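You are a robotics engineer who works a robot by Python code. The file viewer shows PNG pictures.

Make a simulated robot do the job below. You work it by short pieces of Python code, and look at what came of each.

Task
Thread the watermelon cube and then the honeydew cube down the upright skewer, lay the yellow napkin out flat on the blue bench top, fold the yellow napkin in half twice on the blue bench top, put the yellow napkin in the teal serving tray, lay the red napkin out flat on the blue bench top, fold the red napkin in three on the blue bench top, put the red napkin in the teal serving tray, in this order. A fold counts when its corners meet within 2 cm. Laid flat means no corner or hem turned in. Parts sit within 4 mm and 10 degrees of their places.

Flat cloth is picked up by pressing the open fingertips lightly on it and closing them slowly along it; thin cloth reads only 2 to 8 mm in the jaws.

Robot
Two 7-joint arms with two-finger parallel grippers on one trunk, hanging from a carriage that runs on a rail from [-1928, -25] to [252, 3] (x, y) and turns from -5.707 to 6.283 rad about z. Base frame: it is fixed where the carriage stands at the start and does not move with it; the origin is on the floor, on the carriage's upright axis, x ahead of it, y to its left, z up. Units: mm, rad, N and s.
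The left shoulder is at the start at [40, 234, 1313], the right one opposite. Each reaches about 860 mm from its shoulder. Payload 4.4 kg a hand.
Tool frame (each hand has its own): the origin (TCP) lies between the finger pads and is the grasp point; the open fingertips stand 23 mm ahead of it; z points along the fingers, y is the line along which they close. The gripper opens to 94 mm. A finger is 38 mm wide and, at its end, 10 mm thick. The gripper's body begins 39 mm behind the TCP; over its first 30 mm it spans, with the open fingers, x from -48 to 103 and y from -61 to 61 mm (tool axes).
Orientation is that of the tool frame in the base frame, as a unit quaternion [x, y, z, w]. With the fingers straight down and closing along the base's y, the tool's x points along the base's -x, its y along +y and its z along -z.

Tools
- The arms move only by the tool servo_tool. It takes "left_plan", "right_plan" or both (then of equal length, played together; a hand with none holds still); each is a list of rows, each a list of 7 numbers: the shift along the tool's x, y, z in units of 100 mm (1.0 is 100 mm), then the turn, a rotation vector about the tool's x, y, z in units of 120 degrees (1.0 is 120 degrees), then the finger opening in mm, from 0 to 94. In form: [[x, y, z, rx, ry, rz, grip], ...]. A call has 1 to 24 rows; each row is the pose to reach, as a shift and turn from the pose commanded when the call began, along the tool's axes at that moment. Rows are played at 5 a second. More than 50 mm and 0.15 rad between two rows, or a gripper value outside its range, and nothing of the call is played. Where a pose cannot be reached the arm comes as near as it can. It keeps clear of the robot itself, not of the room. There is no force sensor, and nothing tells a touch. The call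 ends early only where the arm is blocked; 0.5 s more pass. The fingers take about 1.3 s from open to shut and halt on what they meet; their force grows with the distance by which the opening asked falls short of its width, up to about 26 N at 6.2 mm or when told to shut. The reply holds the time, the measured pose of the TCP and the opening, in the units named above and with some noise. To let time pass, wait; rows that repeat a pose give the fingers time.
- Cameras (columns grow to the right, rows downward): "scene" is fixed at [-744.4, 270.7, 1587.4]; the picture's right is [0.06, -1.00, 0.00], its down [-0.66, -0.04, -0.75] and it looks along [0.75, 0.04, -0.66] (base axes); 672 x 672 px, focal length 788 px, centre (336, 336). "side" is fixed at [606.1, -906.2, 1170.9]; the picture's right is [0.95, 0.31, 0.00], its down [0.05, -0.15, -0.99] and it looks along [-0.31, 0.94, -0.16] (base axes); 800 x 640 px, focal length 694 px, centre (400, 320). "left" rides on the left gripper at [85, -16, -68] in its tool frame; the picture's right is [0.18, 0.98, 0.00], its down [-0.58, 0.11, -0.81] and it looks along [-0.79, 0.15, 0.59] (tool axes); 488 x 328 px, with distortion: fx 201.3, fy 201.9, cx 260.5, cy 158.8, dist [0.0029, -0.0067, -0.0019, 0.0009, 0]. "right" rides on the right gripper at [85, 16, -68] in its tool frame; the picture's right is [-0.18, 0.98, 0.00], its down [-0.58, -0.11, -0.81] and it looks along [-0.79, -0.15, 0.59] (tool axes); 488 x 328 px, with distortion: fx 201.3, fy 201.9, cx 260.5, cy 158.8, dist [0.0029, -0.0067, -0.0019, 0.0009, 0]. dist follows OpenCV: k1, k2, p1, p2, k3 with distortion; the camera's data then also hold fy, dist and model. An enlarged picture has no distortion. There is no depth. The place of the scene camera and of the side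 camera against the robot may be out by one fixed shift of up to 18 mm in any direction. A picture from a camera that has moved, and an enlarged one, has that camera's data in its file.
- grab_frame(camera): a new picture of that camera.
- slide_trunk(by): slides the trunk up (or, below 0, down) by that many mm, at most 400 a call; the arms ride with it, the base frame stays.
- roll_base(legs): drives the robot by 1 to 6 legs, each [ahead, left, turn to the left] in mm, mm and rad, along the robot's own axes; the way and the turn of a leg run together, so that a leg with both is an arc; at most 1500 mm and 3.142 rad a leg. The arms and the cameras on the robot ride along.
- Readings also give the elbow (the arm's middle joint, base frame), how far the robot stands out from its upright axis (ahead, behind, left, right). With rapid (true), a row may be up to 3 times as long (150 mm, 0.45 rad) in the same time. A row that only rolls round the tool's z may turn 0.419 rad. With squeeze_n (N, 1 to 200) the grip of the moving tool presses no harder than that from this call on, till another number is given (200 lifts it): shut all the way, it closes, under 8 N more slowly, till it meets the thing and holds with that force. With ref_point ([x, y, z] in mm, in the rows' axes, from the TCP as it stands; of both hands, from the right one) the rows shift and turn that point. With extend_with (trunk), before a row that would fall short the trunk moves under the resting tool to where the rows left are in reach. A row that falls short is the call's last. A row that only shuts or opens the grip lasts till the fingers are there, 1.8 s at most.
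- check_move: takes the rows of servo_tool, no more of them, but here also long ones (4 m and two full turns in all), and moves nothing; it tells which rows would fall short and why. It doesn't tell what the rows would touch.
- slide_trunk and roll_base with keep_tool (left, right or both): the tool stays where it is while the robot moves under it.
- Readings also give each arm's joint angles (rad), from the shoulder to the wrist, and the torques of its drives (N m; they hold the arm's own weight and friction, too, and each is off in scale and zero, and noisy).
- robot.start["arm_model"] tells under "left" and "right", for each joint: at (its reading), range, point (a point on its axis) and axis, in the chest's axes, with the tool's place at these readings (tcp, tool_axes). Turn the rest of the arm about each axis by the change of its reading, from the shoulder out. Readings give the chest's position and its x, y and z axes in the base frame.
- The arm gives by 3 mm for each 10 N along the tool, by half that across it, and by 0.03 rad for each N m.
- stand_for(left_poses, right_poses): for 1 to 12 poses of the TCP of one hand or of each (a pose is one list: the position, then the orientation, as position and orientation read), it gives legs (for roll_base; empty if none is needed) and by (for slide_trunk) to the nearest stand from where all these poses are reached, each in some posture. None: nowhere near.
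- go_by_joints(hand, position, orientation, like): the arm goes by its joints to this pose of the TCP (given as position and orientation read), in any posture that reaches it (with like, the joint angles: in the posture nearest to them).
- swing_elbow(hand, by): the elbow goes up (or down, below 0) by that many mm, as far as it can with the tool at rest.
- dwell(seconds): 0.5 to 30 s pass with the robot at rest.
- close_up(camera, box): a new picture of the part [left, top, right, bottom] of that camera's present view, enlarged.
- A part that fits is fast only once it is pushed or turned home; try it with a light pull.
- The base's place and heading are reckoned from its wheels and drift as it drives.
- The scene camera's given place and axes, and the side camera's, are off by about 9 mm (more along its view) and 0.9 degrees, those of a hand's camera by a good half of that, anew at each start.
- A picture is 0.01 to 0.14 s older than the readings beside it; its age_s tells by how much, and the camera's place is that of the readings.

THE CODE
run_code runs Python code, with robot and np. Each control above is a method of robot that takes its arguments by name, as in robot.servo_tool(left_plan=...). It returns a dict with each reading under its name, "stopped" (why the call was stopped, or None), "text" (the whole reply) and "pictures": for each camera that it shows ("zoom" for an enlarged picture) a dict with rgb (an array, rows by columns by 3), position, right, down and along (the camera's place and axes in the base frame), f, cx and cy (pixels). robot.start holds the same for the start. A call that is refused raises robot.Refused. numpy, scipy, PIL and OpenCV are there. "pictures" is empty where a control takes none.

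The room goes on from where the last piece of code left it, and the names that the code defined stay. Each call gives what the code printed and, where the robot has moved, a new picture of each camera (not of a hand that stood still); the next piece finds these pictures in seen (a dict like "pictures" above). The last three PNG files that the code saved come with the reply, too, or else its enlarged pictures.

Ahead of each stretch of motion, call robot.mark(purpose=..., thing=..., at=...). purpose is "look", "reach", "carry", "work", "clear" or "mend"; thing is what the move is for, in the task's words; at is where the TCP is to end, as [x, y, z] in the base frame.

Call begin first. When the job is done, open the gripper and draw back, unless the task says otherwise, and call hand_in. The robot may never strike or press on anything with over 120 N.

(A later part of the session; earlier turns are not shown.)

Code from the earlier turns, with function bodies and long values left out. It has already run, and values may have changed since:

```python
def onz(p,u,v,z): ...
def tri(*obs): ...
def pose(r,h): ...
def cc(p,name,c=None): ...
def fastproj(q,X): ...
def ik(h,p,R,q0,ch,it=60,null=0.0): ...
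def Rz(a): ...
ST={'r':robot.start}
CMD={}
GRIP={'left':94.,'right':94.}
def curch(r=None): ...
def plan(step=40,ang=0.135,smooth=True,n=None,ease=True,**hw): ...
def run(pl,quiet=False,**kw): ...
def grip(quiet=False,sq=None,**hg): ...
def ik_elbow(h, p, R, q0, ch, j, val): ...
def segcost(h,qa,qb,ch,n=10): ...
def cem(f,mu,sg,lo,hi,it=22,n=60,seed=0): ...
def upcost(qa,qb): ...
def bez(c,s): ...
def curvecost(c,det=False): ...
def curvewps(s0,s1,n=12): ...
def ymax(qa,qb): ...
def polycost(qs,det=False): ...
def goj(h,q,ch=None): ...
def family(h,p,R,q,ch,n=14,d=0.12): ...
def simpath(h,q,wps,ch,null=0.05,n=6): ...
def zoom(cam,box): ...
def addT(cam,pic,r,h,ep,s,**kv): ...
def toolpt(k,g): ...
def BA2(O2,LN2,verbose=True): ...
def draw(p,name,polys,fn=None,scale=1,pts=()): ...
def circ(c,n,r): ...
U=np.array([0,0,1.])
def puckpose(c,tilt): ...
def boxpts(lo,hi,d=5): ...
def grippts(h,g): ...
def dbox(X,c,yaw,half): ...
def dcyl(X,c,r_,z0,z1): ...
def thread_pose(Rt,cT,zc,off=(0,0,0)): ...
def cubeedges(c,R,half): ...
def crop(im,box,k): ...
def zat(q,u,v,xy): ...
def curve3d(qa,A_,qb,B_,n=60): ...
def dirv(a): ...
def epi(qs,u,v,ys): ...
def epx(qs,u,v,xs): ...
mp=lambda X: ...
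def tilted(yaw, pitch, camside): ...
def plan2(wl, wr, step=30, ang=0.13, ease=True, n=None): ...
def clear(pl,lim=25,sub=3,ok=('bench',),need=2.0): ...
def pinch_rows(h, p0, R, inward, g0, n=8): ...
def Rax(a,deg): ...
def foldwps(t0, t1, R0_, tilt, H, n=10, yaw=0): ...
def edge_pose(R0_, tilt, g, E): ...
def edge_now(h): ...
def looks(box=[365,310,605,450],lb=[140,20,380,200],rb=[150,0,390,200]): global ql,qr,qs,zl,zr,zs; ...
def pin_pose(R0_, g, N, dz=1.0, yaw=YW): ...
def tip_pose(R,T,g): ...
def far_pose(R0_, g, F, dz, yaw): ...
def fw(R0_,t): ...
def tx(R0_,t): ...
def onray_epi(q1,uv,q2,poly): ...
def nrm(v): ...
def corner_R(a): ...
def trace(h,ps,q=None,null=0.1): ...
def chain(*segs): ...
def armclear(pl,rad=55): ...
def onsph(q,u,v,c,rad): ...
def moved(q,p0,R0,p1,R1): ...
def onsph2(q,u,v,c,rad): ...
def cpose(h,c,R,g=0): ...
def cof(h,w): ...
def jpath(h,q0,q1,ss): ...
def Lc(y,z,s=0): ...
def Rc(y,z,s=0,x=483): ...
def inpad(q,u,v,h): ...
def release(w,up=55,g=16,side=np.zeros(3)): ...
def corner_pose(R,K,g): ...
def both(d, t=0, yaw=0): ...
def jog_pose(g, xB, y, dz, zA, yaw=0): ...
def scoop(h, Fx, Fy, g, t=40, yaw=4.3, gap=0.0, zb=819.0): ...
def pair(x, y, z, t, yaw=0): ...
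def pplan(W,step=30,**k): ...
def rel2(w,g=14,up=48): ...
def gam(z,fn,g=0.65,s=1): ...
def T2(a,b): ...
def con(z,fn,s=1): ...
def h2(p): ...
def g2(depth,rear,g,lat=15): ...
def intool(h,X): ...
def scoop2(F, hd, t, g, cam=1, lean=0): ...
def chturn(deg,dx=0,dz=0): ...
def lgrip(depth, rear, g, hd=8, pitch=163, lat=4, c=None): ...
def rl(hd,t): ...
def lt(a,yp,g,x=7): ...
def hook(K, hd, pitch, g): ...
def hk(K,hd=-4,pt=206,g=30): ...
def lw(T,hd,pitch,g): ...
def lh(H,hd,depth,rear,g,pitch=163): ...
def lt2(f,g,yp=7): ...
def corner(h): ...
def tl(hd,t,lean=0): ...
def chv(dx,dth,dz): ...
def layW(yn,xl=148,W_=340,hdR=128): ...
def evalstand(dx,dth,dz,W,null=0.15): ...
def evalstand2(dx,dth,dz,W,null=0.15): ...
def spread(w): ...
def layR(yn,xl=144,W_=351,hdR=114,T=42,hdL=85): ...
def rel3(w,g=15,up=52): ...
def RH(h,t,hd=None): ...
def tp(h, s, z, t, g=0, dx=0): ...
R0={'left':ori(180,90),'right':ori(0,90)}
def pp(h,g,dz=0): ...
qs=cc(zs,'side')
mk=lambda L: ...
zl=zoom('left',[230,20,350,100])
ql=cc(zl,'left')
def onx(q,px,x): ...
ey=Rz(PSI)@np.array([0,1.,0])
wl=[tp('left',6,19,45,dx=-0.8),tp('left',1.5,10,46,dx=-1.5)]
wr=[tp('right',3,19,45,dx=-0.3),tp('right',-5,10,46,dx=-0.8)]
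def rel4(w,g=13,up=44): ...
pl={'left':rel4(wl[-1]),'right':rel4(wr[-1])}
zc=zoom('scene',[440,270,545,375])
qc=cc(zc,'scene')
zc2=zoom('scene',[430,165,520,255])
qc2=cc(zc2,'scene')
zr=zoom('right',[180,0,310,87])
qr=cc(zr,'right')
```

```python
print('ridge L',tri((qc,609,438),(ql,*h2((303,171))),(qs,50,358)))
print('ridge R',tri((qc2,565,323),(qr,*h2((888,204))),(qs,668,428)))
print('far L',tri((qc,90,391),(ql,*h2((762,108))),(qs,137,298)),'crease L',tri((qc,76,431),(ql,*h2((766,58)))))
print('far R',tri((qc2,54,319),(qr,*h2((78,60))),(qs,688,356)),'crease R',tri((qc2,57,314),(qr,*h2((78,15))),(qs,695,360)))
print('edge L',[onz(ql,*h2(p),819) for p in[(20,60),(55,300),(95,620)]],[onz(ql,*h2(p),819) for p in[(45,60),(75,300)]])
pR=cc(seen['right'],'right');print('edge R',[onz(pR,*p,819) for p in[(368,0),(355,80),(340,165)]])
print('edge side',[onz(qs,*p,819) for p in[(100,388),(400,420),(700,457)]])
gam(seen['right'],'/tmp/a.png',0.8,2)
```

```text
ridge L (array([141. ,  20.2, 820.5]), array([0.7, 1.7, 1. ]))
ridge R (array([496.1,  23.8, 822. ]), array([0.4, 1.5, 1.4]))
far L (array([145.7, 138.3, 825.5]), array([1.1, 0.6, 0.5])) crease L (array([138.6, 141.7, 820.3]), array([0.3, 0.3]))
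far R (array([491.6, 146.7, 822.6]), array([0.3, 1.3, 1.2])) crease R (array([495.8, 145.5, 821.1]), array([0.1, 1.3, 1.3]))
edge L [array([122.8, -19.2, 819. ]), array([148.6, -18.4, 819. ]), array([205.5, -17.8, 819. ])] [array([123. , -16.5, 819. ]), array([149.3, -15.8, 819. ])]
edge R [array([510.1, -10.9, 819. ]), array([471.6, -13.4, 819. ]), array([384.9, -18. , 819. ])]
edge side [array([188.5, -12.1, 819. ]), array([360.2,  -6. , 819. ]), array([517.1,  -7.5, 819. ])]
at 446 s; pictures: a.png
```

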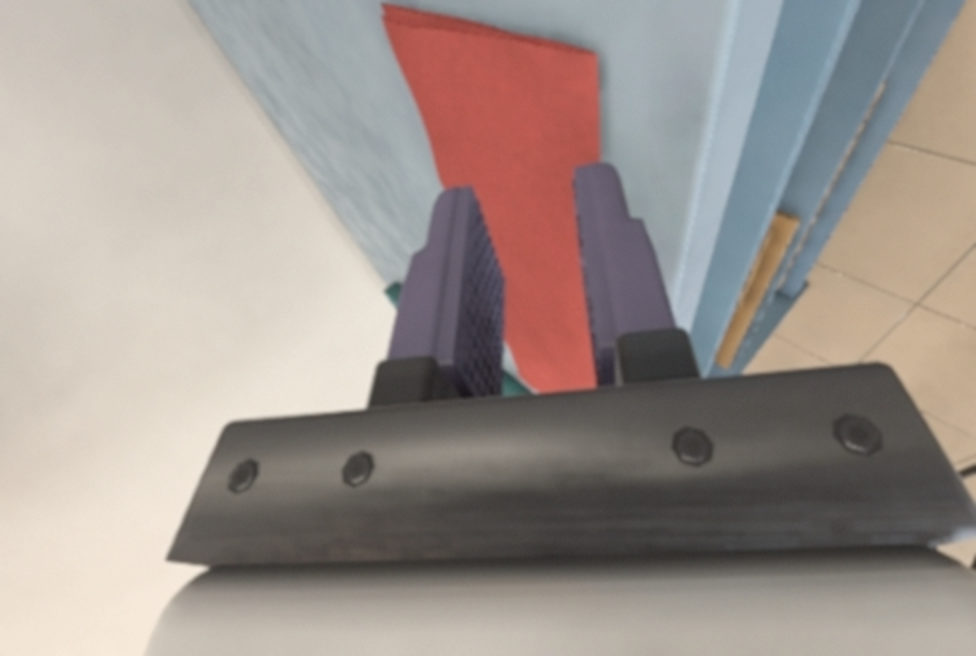

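```python
print('R ridge',onz(qr,*h2((888,204)),822),onz(qr,*h2((888,204)),823),'R crease',onz(qr,*h2((78,15)),821.5),'far',onz(qr,*h2((78,60)),823))
print('L ridge',onz(ql,*h2((303,171)),821.5),'L crease',onz(ql,*h2((766,58)),821),'far',onz(ql,*h2((762,108)),825))
z1=zoom('right',[240,5,312,53]);con(z1,'/tmp/a.png',2)
z2=zoom('left',[222,20,294,68]);con(z2,'/tmp/b.png',2)
z3=zoom('side',[515,420,560,460]);con(z3,'/tmp/c.png')
q1=cc(z1,'right');q2=cc(z2,'left')
for q,X in((q1,[490.5,47,820]),(q2,[138.6,33.6,820])): print(fastproj(q,X)*2+.5)
```

```text
R ridge [494.7  25.3 822. ] [495.2  24.5 823. ] R crease [494.7 147.3 821.5] far [490.6 148.6 823. ]
L ridge [138.6  17.6 821.5] L crease [137.8 139.6 821. ] far [145.2 138.2 825. ]
[465.3 291.8]
[355.2 267.3]
at 446 s; pictures: a.png, b.png, c.png
```

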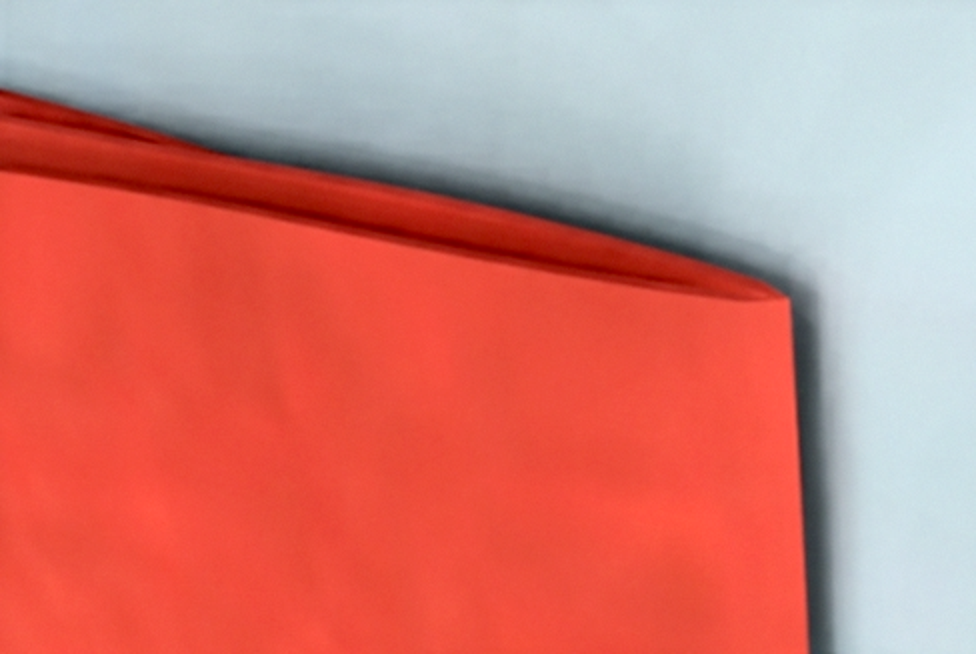

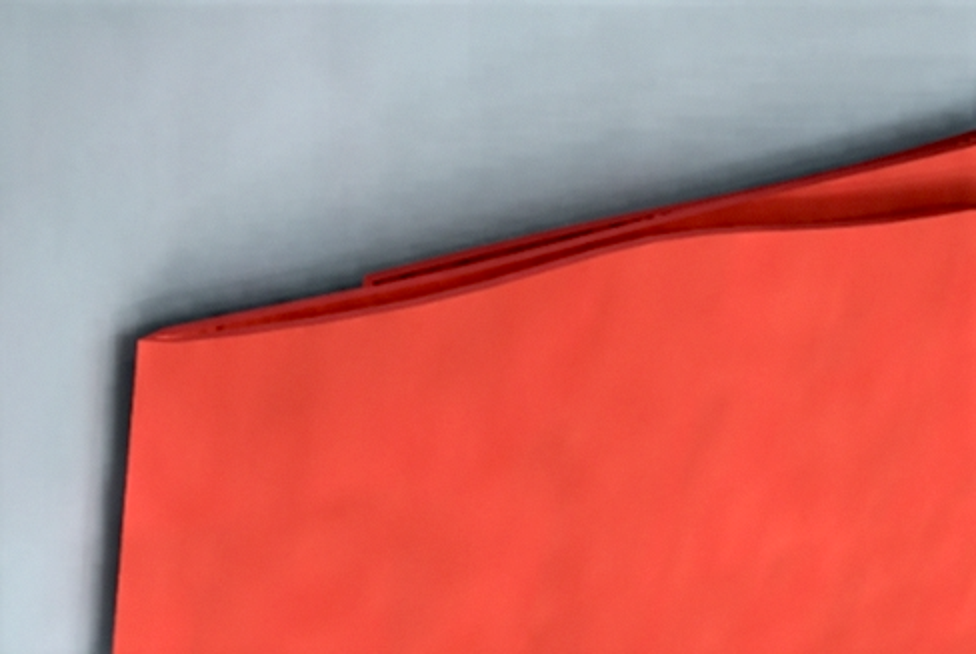

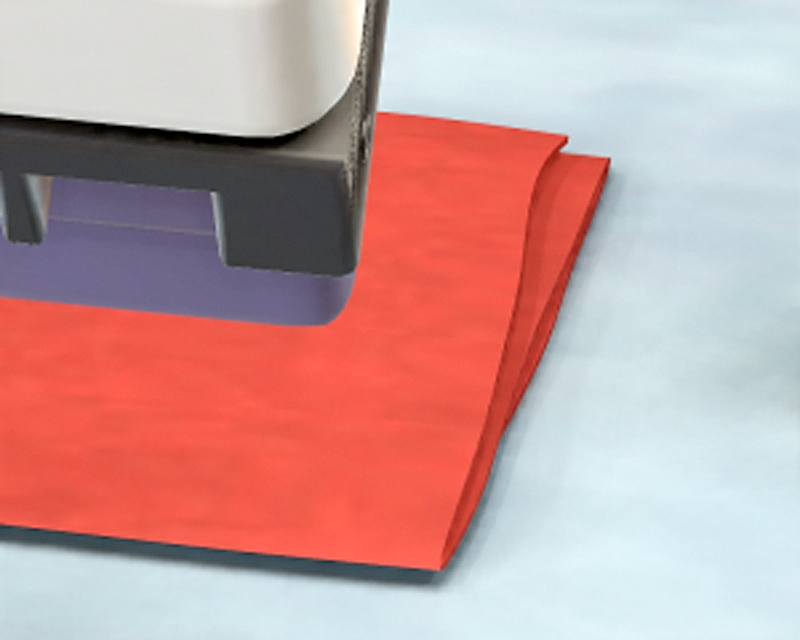

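```python
print('NL now',onz(q2,*h2((365,275)),820),'ridge',onz(q2,*h2((137,339)),821.5))
Fj=np.array([463,95,820.0])
def jp(g,dz=0): return far_pose(R0['right'],g,Fj+U*dz,3.0*(g+10)/92+0.3,12)
w=[(jp(82,30)[0]-ey*14,RH('right',14,98),74),jp(82,14),jp(82,0)]
pl=plan(step=16,ang=0.12,right=w);clear(pl);armclear(pl,72);print(len(pl['right']))
robot.mark(purpose='mend',thing='red napkin (ease the right end of the upper fold onto its corner)',at=w[-1][0].tolist())
r=run(pl)
zr=zoom('right',[130,20,400,201]);qr=cc(zr,'right');con(zr,'/tmp/a.png',2)
zs=zoom('side',[490,390,580,462]);qs=cc(zs,'side');con(zs,'/tmp/b.png')
```

```text
NL now [139.1  34.4 820. ] ridge [138.7  17.7 821.5]
right clearances {'bench': (-2.3, 9)}
right margin 0.53 err 0.0 dq 0.23 end [ 0.3   1.01 -1.77  1.89  0.14 -0.85 -0.4 ] forearm {}
9
right [470.2  56.5 843.7] dev [-1.5  2.4  2.2] 0.006 grip 84.7 q [ 0.45  0.99 -1.95  1.9   0.13 -0.85 -0.3 ] elb [694.5, 22.3, 1242.2]
t 448.1 chest [149.7, 2.9, 1455.1] stopped None
at 448 s; pictures: scene, right, side, a.png, b.png
```

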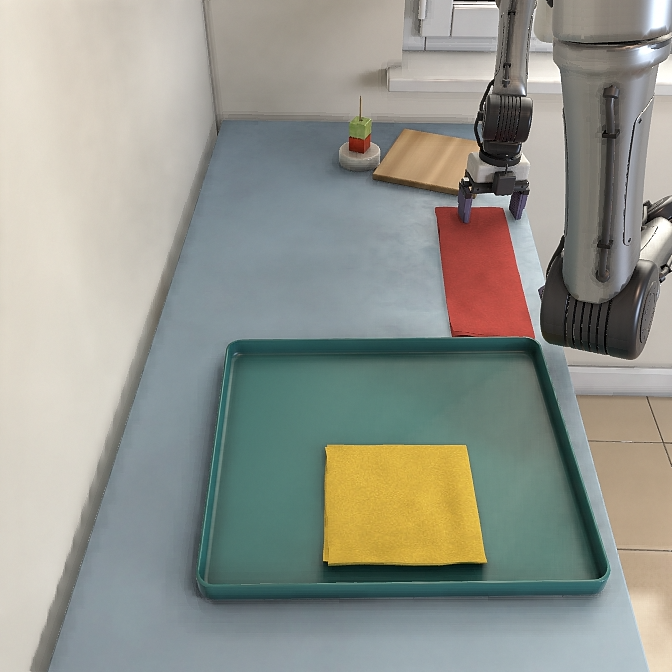

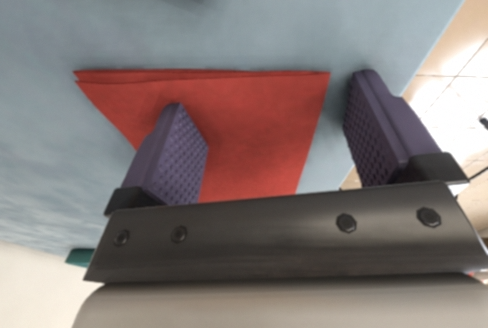

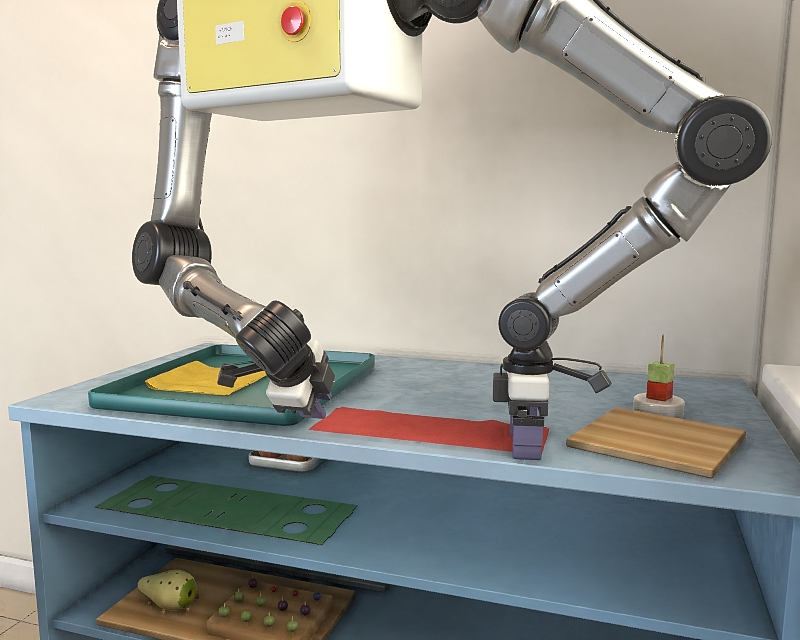

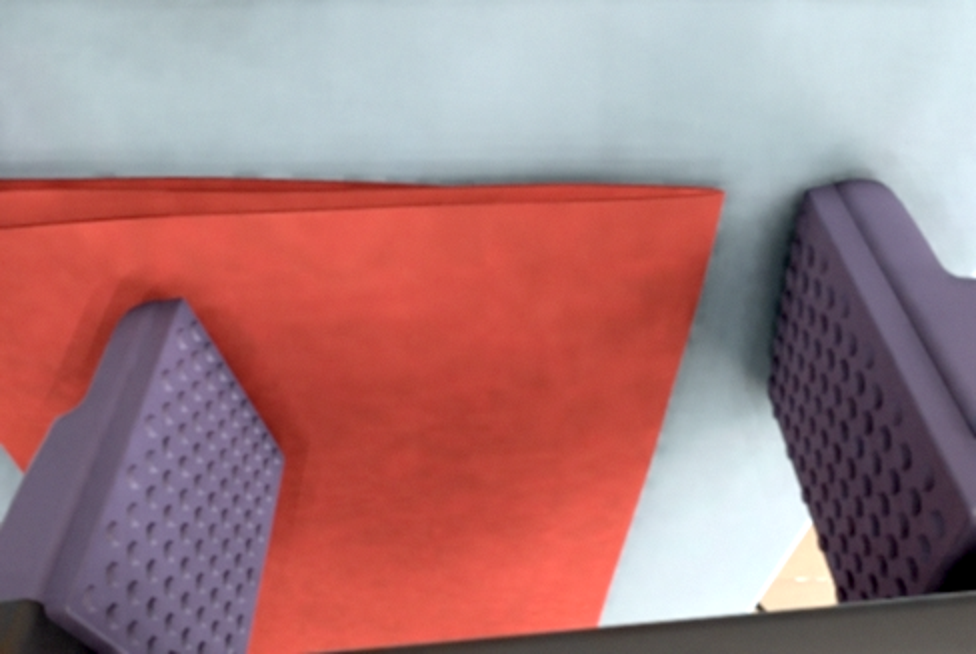

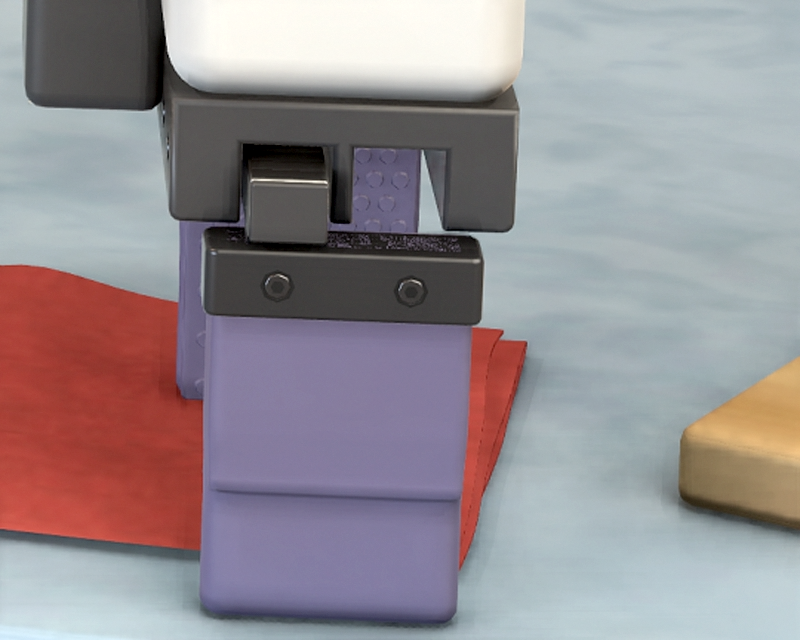

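```python
pR=cc(seen['right'],'right')
def feet(h):
    p,R=pose(ST['r'],h);g=ST['r'][h+'_grip_width'];y=R[:,1]*np.sign(R[1,1]);x=R[:,0]*np.sign(R[0,0])
    return [(p+23*R[:,2]+s*g/2*y+k*19*x).round(1) for s in(-1,1) for k in(-1,1)]
print('ridge',onz(qr,*h2((723,191)),822),'crease',onz(pR,73,71,821.3),'far',onz(pR,75,82,823),feet('right'))
pl={'right':[(jp(g)[0],jp(g)[1],gc) for g,gc in((81,77),(77,72),(72,67),(67,62),(62,59),(59,59))]};clear(pl)
r=run(pl)
zr=zoom('right',[130,20,400,201]);qr=cc(zr,'right');con(zr,'/tmp/a.png',2);print(feet('right'))
zs=zoom('side',[490,390,580,462]);qs=cc(zs,'side');con(zs,'/tmp/b.png')
```

```text
ridge [496.1  29.  822. ] crease [492.2 150.7 821.3] far [487.4 152.2 823. ] [array([460.3,  11.8, 819.5]), array([497.4,  19.7, 819.4]), array([442.6,  94.6, 822.1]), array([479.7, 102.5, 821.9])]
right clearances {'bench': (-2.3, 1)}
right [468.6  65.3 844.1] dev [-0.7 -0.   2.2] 0.003 grip 62.4 q [ 0.46  0.98 -1.94  1.9   0.14 -0.86 -0.3 ] elb [694.7, 24.0, 1241.9]
t 450.4 chest [149.7, 2.6, 1455.1] stopped None
[array([456.4,  31.6, 820. ]), array([493.6,  39.5, 820.1]), array([443.4,  92.6, 822.1]), array([480.5, 100.5, 822.2])]
at 451 s; pictures: scene, right, side, a.png, b.png
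```

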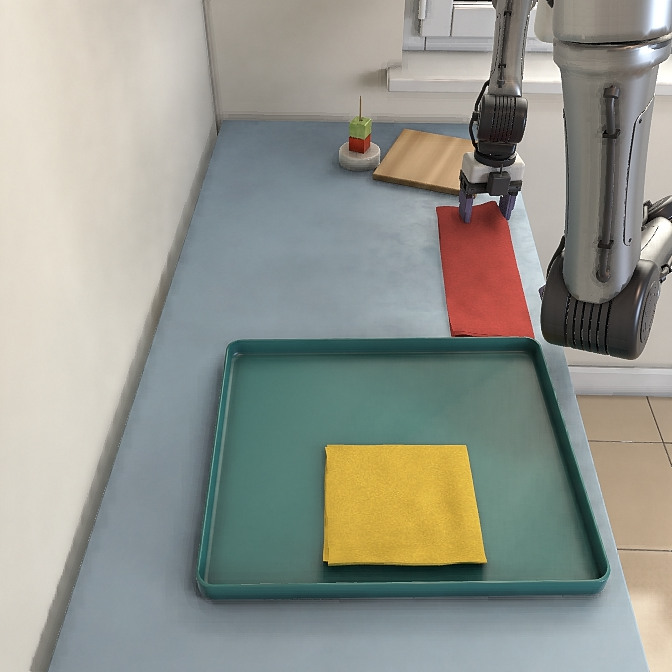

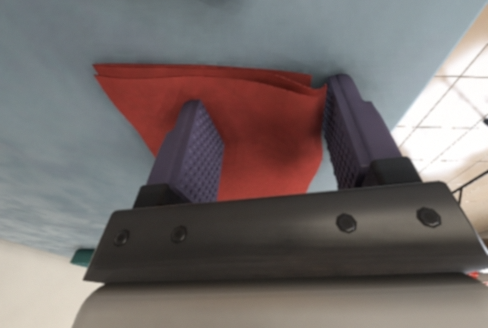

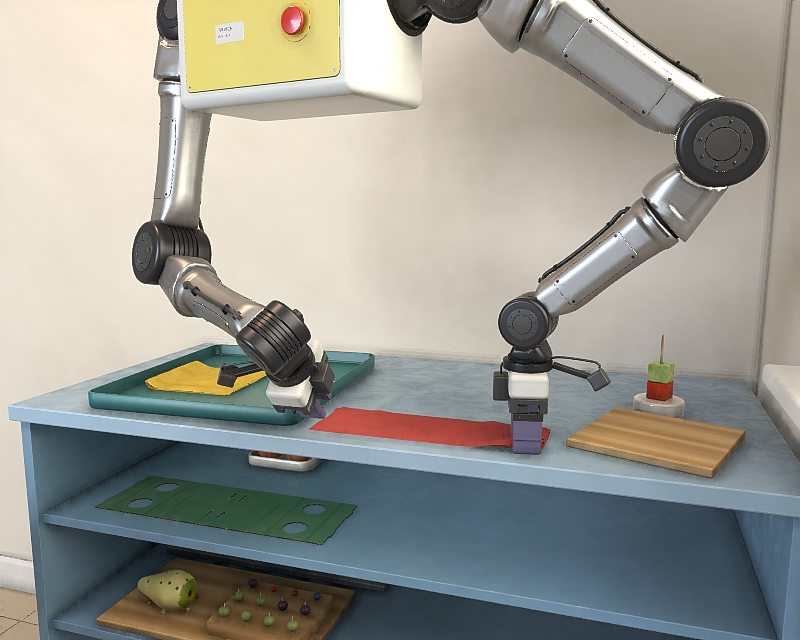

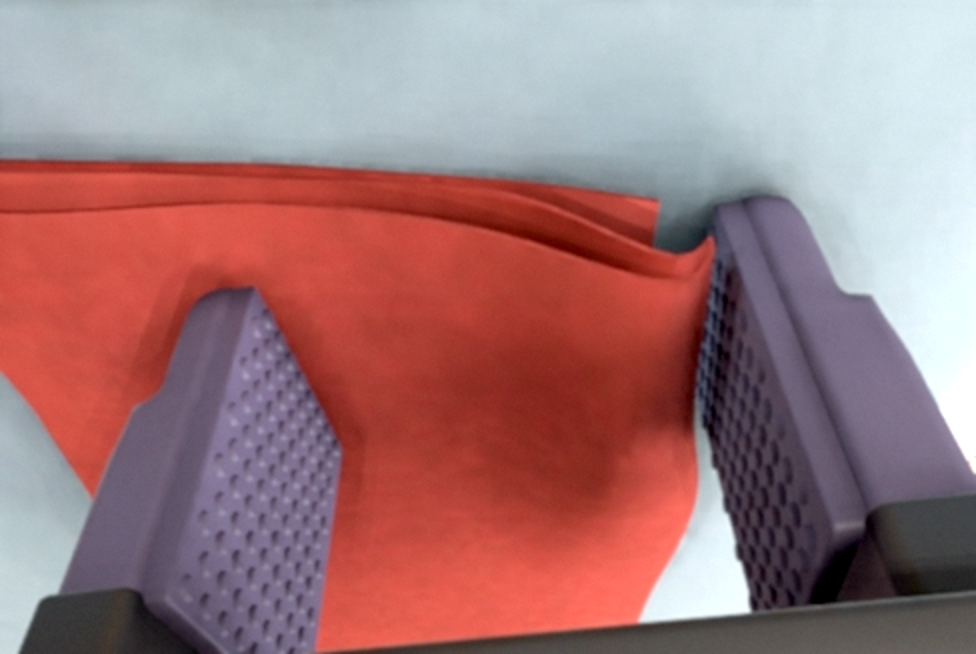

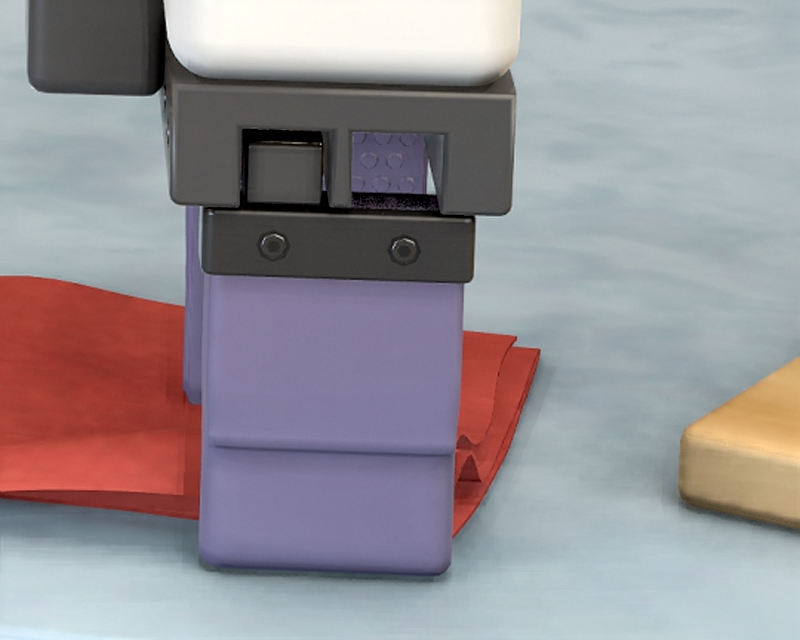

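```python
pR=cc(seen['right'],'right')
print('corner',onz(qr,*h2((657,200)),820.3),'crease',onz(pR,92,65,821.3),'far',onz(pR,94,76,823))
pl={'right':[(jp(g)[0],jp(g)[1],gc) for g,gc in((60,66),(65,71),(70,76),(75,76))]};clear(pl)
r=run(pl)
zr=zoom('right',[130,20,400,201]);qr=cc(zr,'right');con(zr,'/tmp/a.png',2);print(feet('right'))
zs=zoom('side',[490,390,580,462]);qs=cc(zs,'side');con(zs,'/tmp/b.png')
```

```text
corner [492.3  45.1 820.3] crease [494.2 149.4 821.3] far [489.6 150.5 823. ]
right clearances {'bench': (-2.1, 4)}
right [470.8  59.6 844.4] dev [-0.2  2.1  2.8] 0.005 grip 74.9 q [ 0.45  0.99 -1.94  1.9   0.13 -0.85 -0.3 ] elb [697.8, 19.5, 1240.9]
t 452.2 chest [149.8, 3.0, 1455.2] stopped None
[array([460.1,  19.8, 820. ]), array([497.2,  27.9, 820.1]), array([444.1,  92.9, 822.7]), array([481.3, 101. , 822.8])]
at 452 s; pictures: scene, right, side, a.png, b.png
```

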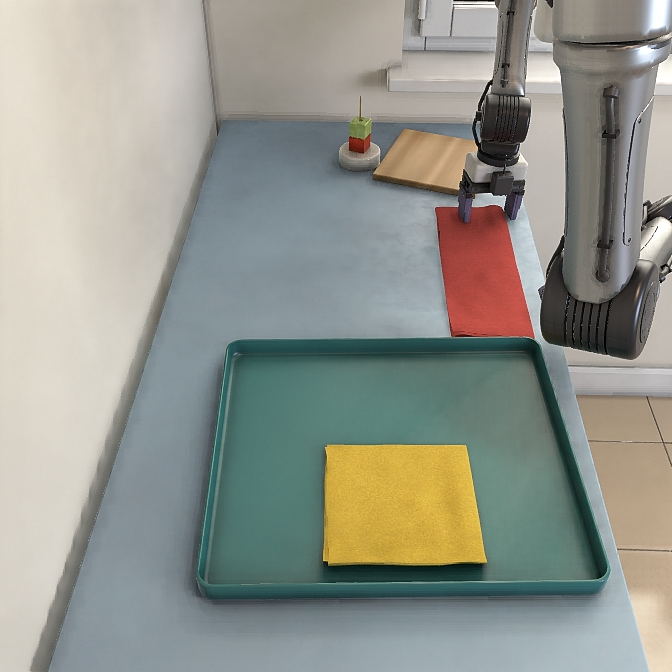

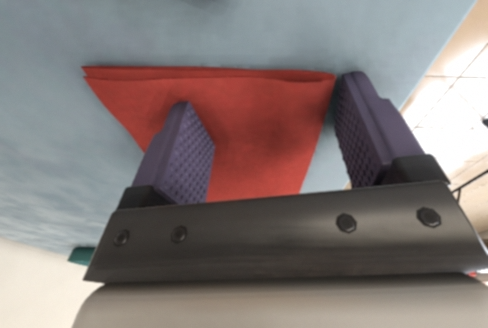

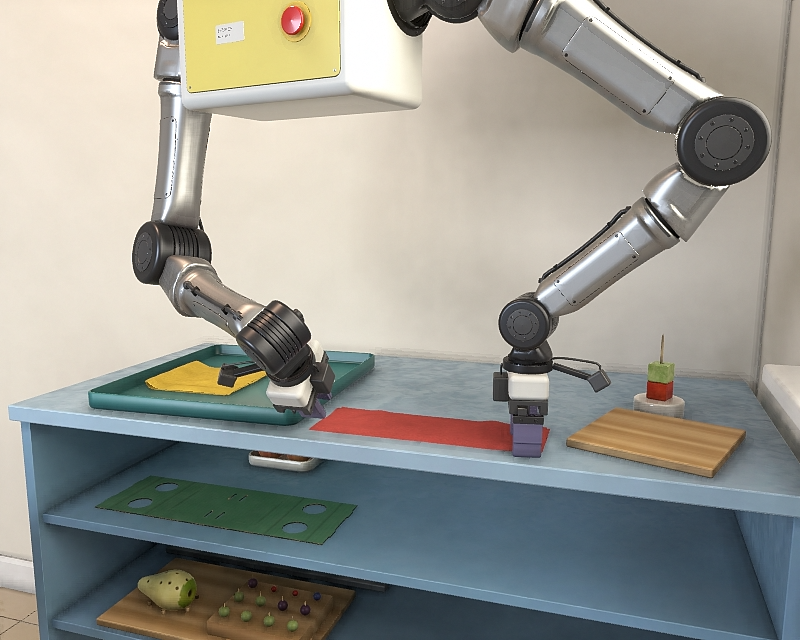

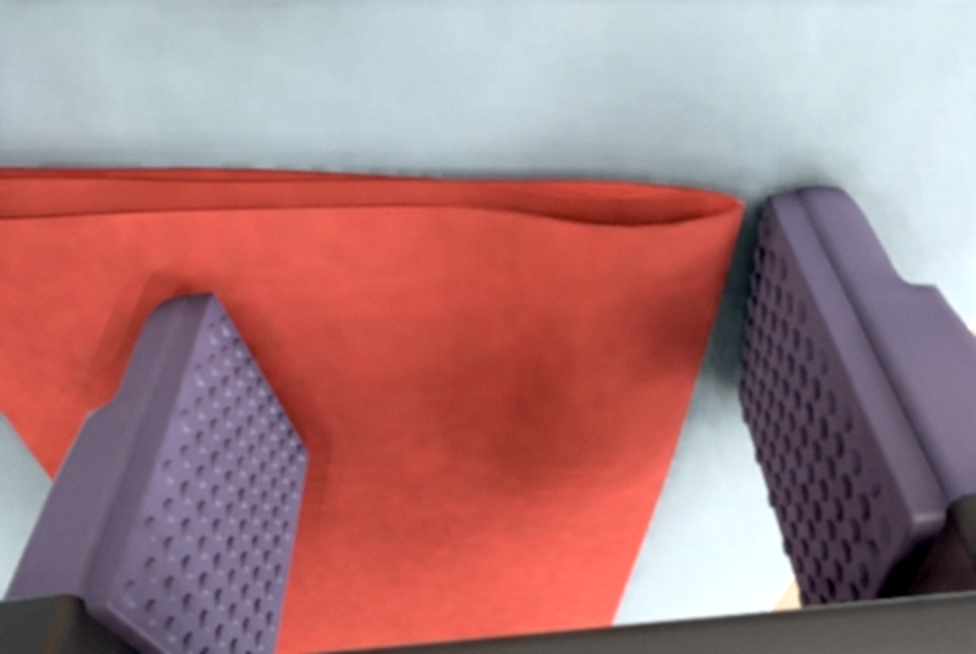

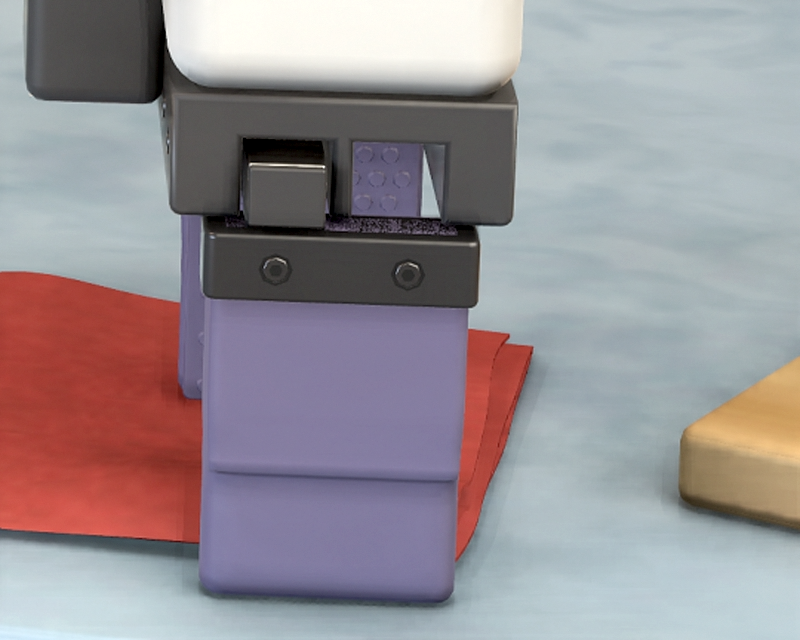

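```python
pR=cc(seen['right'],'right')
print('ridge',onz(qr,*h2((744,203)),822),onz(qr,*h2((744,203)),823.5),'crease',onz(pR,81,67,821.3),'far',onz(pR,83,77,823))
z1=zoom('right',[70,50,142,98]);q1=cc(z1,'right');con(z1,'/tmp/a.png',2)
zc2=zoom('scene',[425,170,530,275]);qc2=cc(zc2,'scene');con(zc2,'/tmp/b.png')
```

```text
ridge [494.   28.8 822. ] [494.9  29.4 823.5] crease [493.4 150.8 821.3] far [489.2 151.8 823. ]
at 452 s; pictures: a.png, b.png
```

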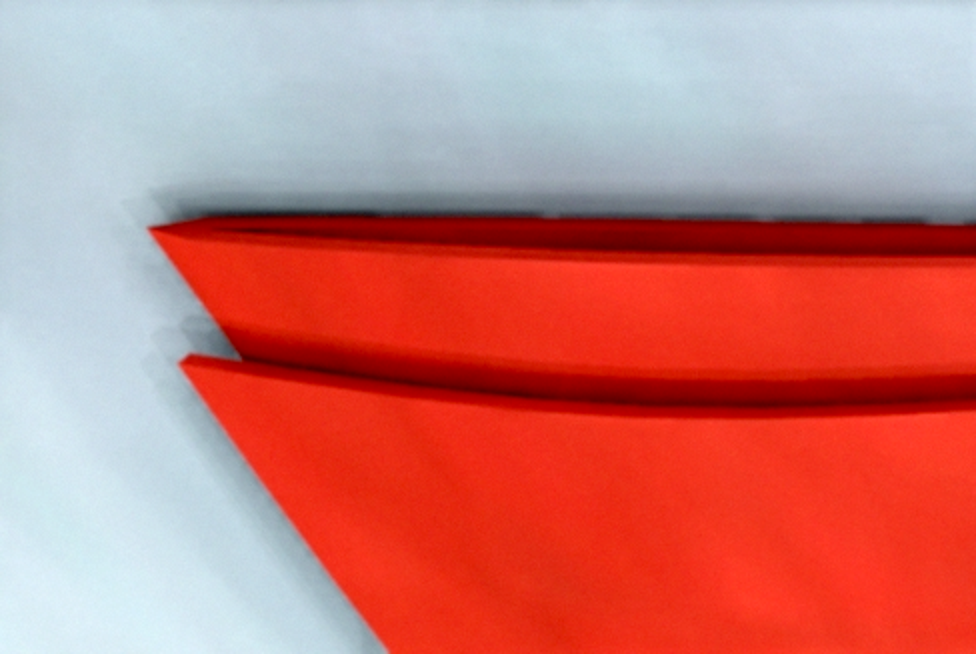

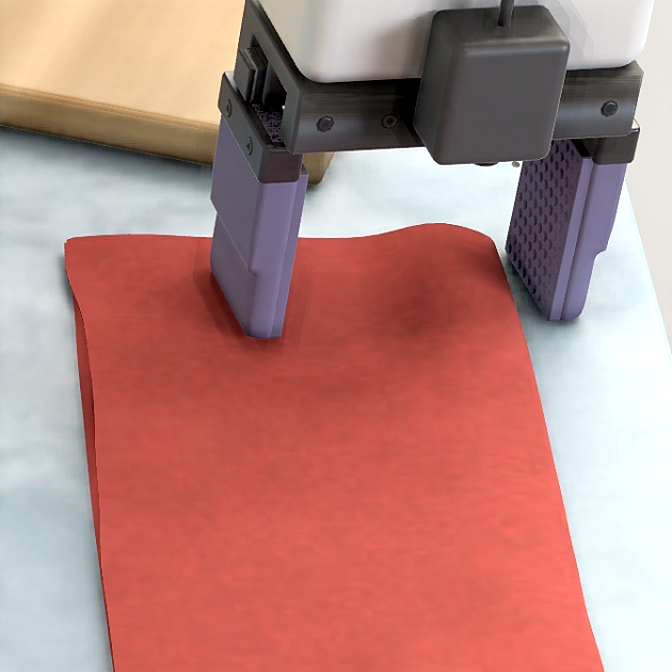

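```python
z1=zoom('right',[330,0,488,200]);q1=cc(z1,'right');gam(z1,'/tmp/a.png',1,2)
zc=zoom('scene',[490,160,600,380]);qc=cc(zc,'scene');gam(zc,'/tmp/b.png',1)
print([onz(pR,*p,818) for p in[(475,0),(400,110)]])
for h,xh in(('left',163),('right',472)):
    q=np.array(ST['r'][h+'_joint angles']);sv=(dict(CMD),dict(GRIP))
    def P(y,z,t): R=RH(h,t,90);return np.array([xh,y,z])-23*R[:,2],R,30
    for sg in [[P(70,850,35),P(70,830,35)],[P(0,830,35)],[P(-20,850,45),P(-70,830,65),P(-50,800,75)],[P(-22,825,70)],[P(-22,825,85)]]:
        pl=plan(**{h:sg});m,e,dq,Q=trace(h,pl[h],q);q=Q[-1];print(h,len(Q),m,e,dq,np.array2string(q,precision=2),ik(h,*sg[-1][:2],q,curch())[3])
        CMD[h]=pl[h][-1][:2]
    CMD.update(sv[0]);GRIP.update(sv[1])
```

```text
[array([523.8, -14.1, 818. ]), array([472. , -15.8, 818. ])]
left 3 0.27 0.0 0.09 [-0.11  0.22 -1.64  1.56 -0.7  -1.55  0.38] [-131.9   59.8 1085.5]
left 2 0.45 0.0 0.07 [-0.24  0.17 -1.65  1.46 -0.83 -1.56  0.43] [-122.9    7.9 1092. ]
left 7 0.0 26.2 0.58 [-0.42 -0.4  -1.58  0.03 -1.43 -1.78  1.22] [  72.5  -78.2 1151.4]
left 1 0.0 178.9 0.46 [-0.38 -0.4  -1.55  0.03 -1.4  -1.61  1.67] [  75.2  -65.4 1145.9]
left 2 0.0 22.9 0.43 [-0.39 -0.4  -1.59  0.03 -1.48 -1.91  1.2 ] [  73.   -68.8 1146.6]
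right 7 0.56 0.0 0.19 [-0.02  1.01 -1.59  1.81 -0.87 -0.88  0.4 ] [ 681.4  -70.1 1230.4]
right 2 0.71 0.0 0.09 [-0.15  1.02 -1.6   1.78 -1.04 -0.94  0.53] [ 677.4 -100.  1235.9]
right 7 0.46 0.0 0.18 [-0.34  0.63 -1.53  0.94 -1.8  -1.55  1.21] [ 558.5 -148.  1152.6]
right 1 0.61 0.0 0.31 [-0.32  0.78 -1.51  1.25 -1.75 -1.4   1.05] [ 605.7 -142.2 1181.8]
right 2 0.36 0.0 0.16 [-0.33  0.63 -1.47  0.95 -1.9  -1.65  1.21] [ 558.  -143.5 1150.2]
at 452 s; pictures: a.png, b.png
```

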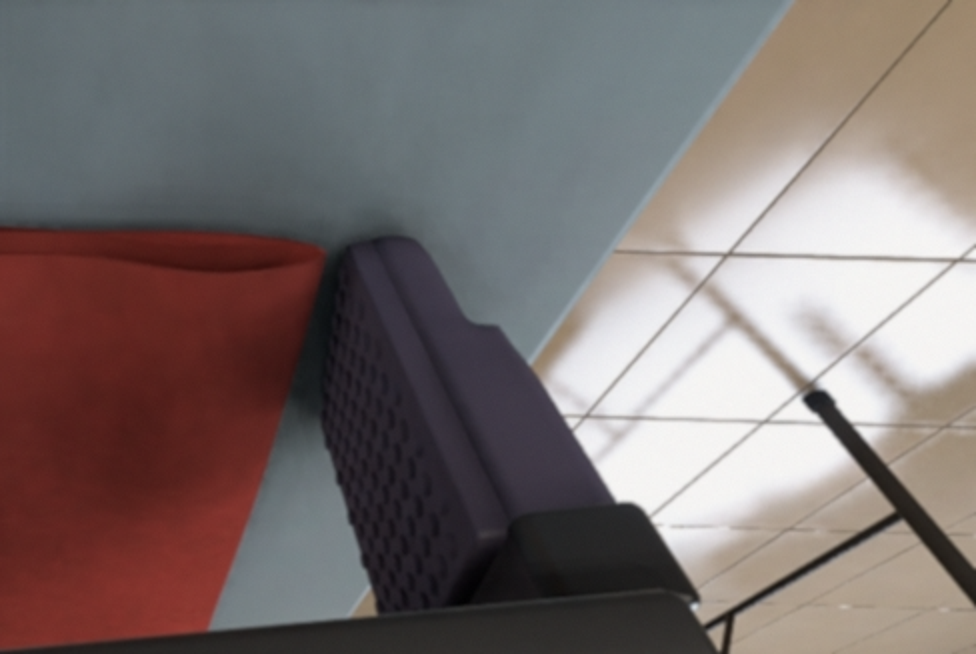

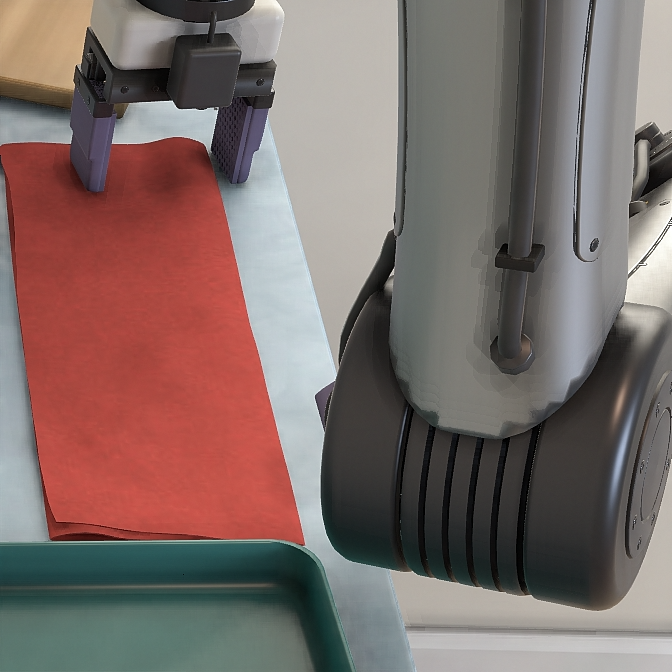

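```python
print([onz(q1,*h2(p),818) for p in[(793,0),(615,250),(533,363),(352,613)]])
print([onz(qc,*p,818) for p in[(263,110),(300,238),(335,360),(395,585),(414,668)]])
cp,cR=curch()
def P(h,y,z,t,g=30,xh=None,hd=90):
    R=RH(h,t,hd);return np.array([XH[h] if xh is None else xh,y,z])-23*R[:,2],R,g
XH={'left':163,'right':472}
for dz in(-50,-80,-110):
  for h in XH:
    q=np.array(ST['r'][h+'_joint angles']);sv=(dict(CMD),dict(GRIP));out=[]
    for sg in [[P(h,70,850,35),P(h,70,830,35)],[P(h,0,830,35)],[P(h,-20,850,45),P(h,-70,830,65),P(h,-50,800,75)],[P(h,-22,825,70)],[P(h,0,900,45),P(h,30,990,20)]]:
        pl=plan(step=15,ang=.08,**{h:sg});mm=9
        for p,R,g in pl[h]:
            q,e,mg,el=ik(h,p,R,q,(cp+U*dz,cR),it=14,null=0.1);mm=min(mm,mg if e<1 else -1)
        out.append(f'm{mm:.2f} q4 {q[3]:.2f} q6 {q[5]:.2f} el{el.round()}')
        CMD[h]=pl[h][-1][:2]
    CMD.update(sv[0]);GRIP.update(sv[1]);print(dz,h);print('   '+'\n   '.join(out))
```

```text
[array([524. , -14.8, 818. ]), array([493.5, -15.5, 818. ]), array([471.9, -15.7, 818. ]), array([378.4, -16.8, 818. ])]
[array([546.5, -11.3, 818. ]), array([408.9, -14.5, 818. ]), array([294.8, -17. , 818. ]), array([118.2, -18.8, 818. ]), array([ 62. , -17.9, 818. ])]
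-50 left
   m0.14 q4 1.74 q6 -1.55 el[-154.    9. 1048.]
   m0.47 q4 1.65 q6 -1.51 el[-148.  -51. 1065.]
   m0.24 q4 0.65 q6 -1.77 el[ -23.  -95. 1082.]
   m0.29 q4 1.07 q6 -1.64 el[ -83.  -98. 1080.]
   m0.25 q4 2.26 q6 -1.64 el[-142. -143. 1119.]
-50 right
   m0.38 q4 2.00 q6 -0.94 el[ 702.  -73. 1211.]
   m0.52 q4 1.96 q6 -0.99 el[ 698. -104. 1218.]
   m0.48 q4 1.24 q6 -1.53 el[ 604. -158. 1139.]
   m0.53 q4 1.49 q6 -1.39 el[ 638. -151. 1166.]
   m-1.00 q4 2.51 q6 -1.08 el[ 747.  -89. 1334.]
-80 left
   m0.08 q4 1.84 q6 -1.58 el[-160.   -5. 1022.]
   m0.43 q4 1.75 q6 -1.53 el[-156.  -66. 1044.]
   m0.26 q4 0.89 q6 -1.75 el[ -59. -107. 1055.]
   m0.30 q4 1.21 q6 -1.62 el[-103. -110. 1058.]
   m0.19 q4 2.32 q6 -1.68 el[-132. -158. 1099.]
-80 right
   m0.28 q4 2.10 q6 -0.98 el[ 713.  -72. 1200.]
   m0.41 q4 2.06 q6 -1.03 el[ 709. -102. 1207.]
   m0.45 q4 1.39 q6 -1.53 el[ 625. -158. 1128.]
   m0.52 q4 1.62 q6 -1.40 el[ 655. -151. 1155.]
   m-1.00 q4 2.51 q6 -1.10 el[ 753.  -84. 1335.]
-110 left
   m0.02 q4 1.93 q6 -1.61 el[-163.  -22.  998.]
   m0.41 q4 1.84 q6 -1.55 el[-161.  -83. 1023.]
   m0.27 q4 1.07 q6 -1.73 el[ -84. -116. 1031.]
   m0.32 q4 1.34 q6 -1.61 el[-118. -119. 1036.]
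   m0.13 q4 2.38 q6 -1.71 el[-121. -173. 1081.]
-110 right
   m0.19 q4 2.20 q6 -1.02 el[ 723.  -71. 1189.]
   m0.31 q4 2.16 q6 -1.07 el[ 719. -100. 1196.]
   m0.35 q4 1.52 q6 -1.55 el[ 644. -157. 1117.]
   m0.50 q4 1.73 q6 -1.42 el[ 670. -149. 1144.]
   m-1.00 q4 2.51 q6 -1.10 el[ 756.  -76. 1346.]
at 452 s; pictures: none, as the robot has not moved
```

```python
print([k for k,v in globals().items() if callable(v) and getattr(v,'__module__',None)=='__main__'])
def Op(h,y,z,t,g=30,xh=None,hd=90.5):
    # the lower finger's outer tip edge at (x,y,z)
    R=RH(h,t,hd);e=R[:,1]*np.sign(R[1,1]) if t<80 else R[:,1]*np.sign(R[2,1])
    return np.array([XH[h] if xh is None else xh,y,z])-23*R[:,2]+(g/2+10)*e,R,g
p,R=CMD['right']
wR=[(p+U*14,R,72),(p+U*36+ey*6,RH('right',10,97),55),Op('right',77,818+42+12,32)]
wL=[Op('left',68,818+42+12,32)]
pl=plan(step=16,ang=0.1,left=wL,right=wR);clear(pl);armclear(pl,72);print(len(pl['left']))
robot.mark(purpose='reach',thing='red napkin (to slide it to the bench edge)',at=Op('left',68,818,32)[0].tolist())
r=run(pl)
zr=zoom('right',[130,0,400,181]);qr=cc(zr,'right');con(zr,'/tmp/c.png',2)
zl=zoom('left',[110,0,380,181]);ql=cc(zl,'left');con(zl,'/tmp/b.png',2)
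zs=zoom('side',[290,350,590,480]);qs=cc(zs,'side');gam(zs,'/tmp/a.png',1)
```

```text
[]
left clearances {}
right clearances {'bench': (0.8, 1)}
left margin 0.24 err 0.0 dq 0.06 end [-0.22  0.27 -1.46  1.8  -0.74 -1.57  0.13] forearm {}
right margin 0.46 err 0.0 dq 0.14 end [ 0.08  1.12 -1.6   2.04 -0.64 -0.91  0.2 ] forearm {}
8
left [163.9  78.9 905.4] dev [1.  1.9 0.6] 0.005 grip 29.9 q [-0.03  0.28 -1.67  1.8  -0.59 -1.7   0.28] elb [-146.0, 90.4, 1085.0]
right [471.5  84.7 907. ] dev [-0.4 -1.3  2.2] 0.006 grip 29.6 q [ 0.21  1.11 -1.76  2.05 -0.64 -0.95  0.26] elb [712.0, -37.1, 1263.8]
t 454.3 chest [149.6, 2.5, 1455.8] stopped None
at 454 s; pictures: scene, right, left, side, c.png, b.png, a.png
```

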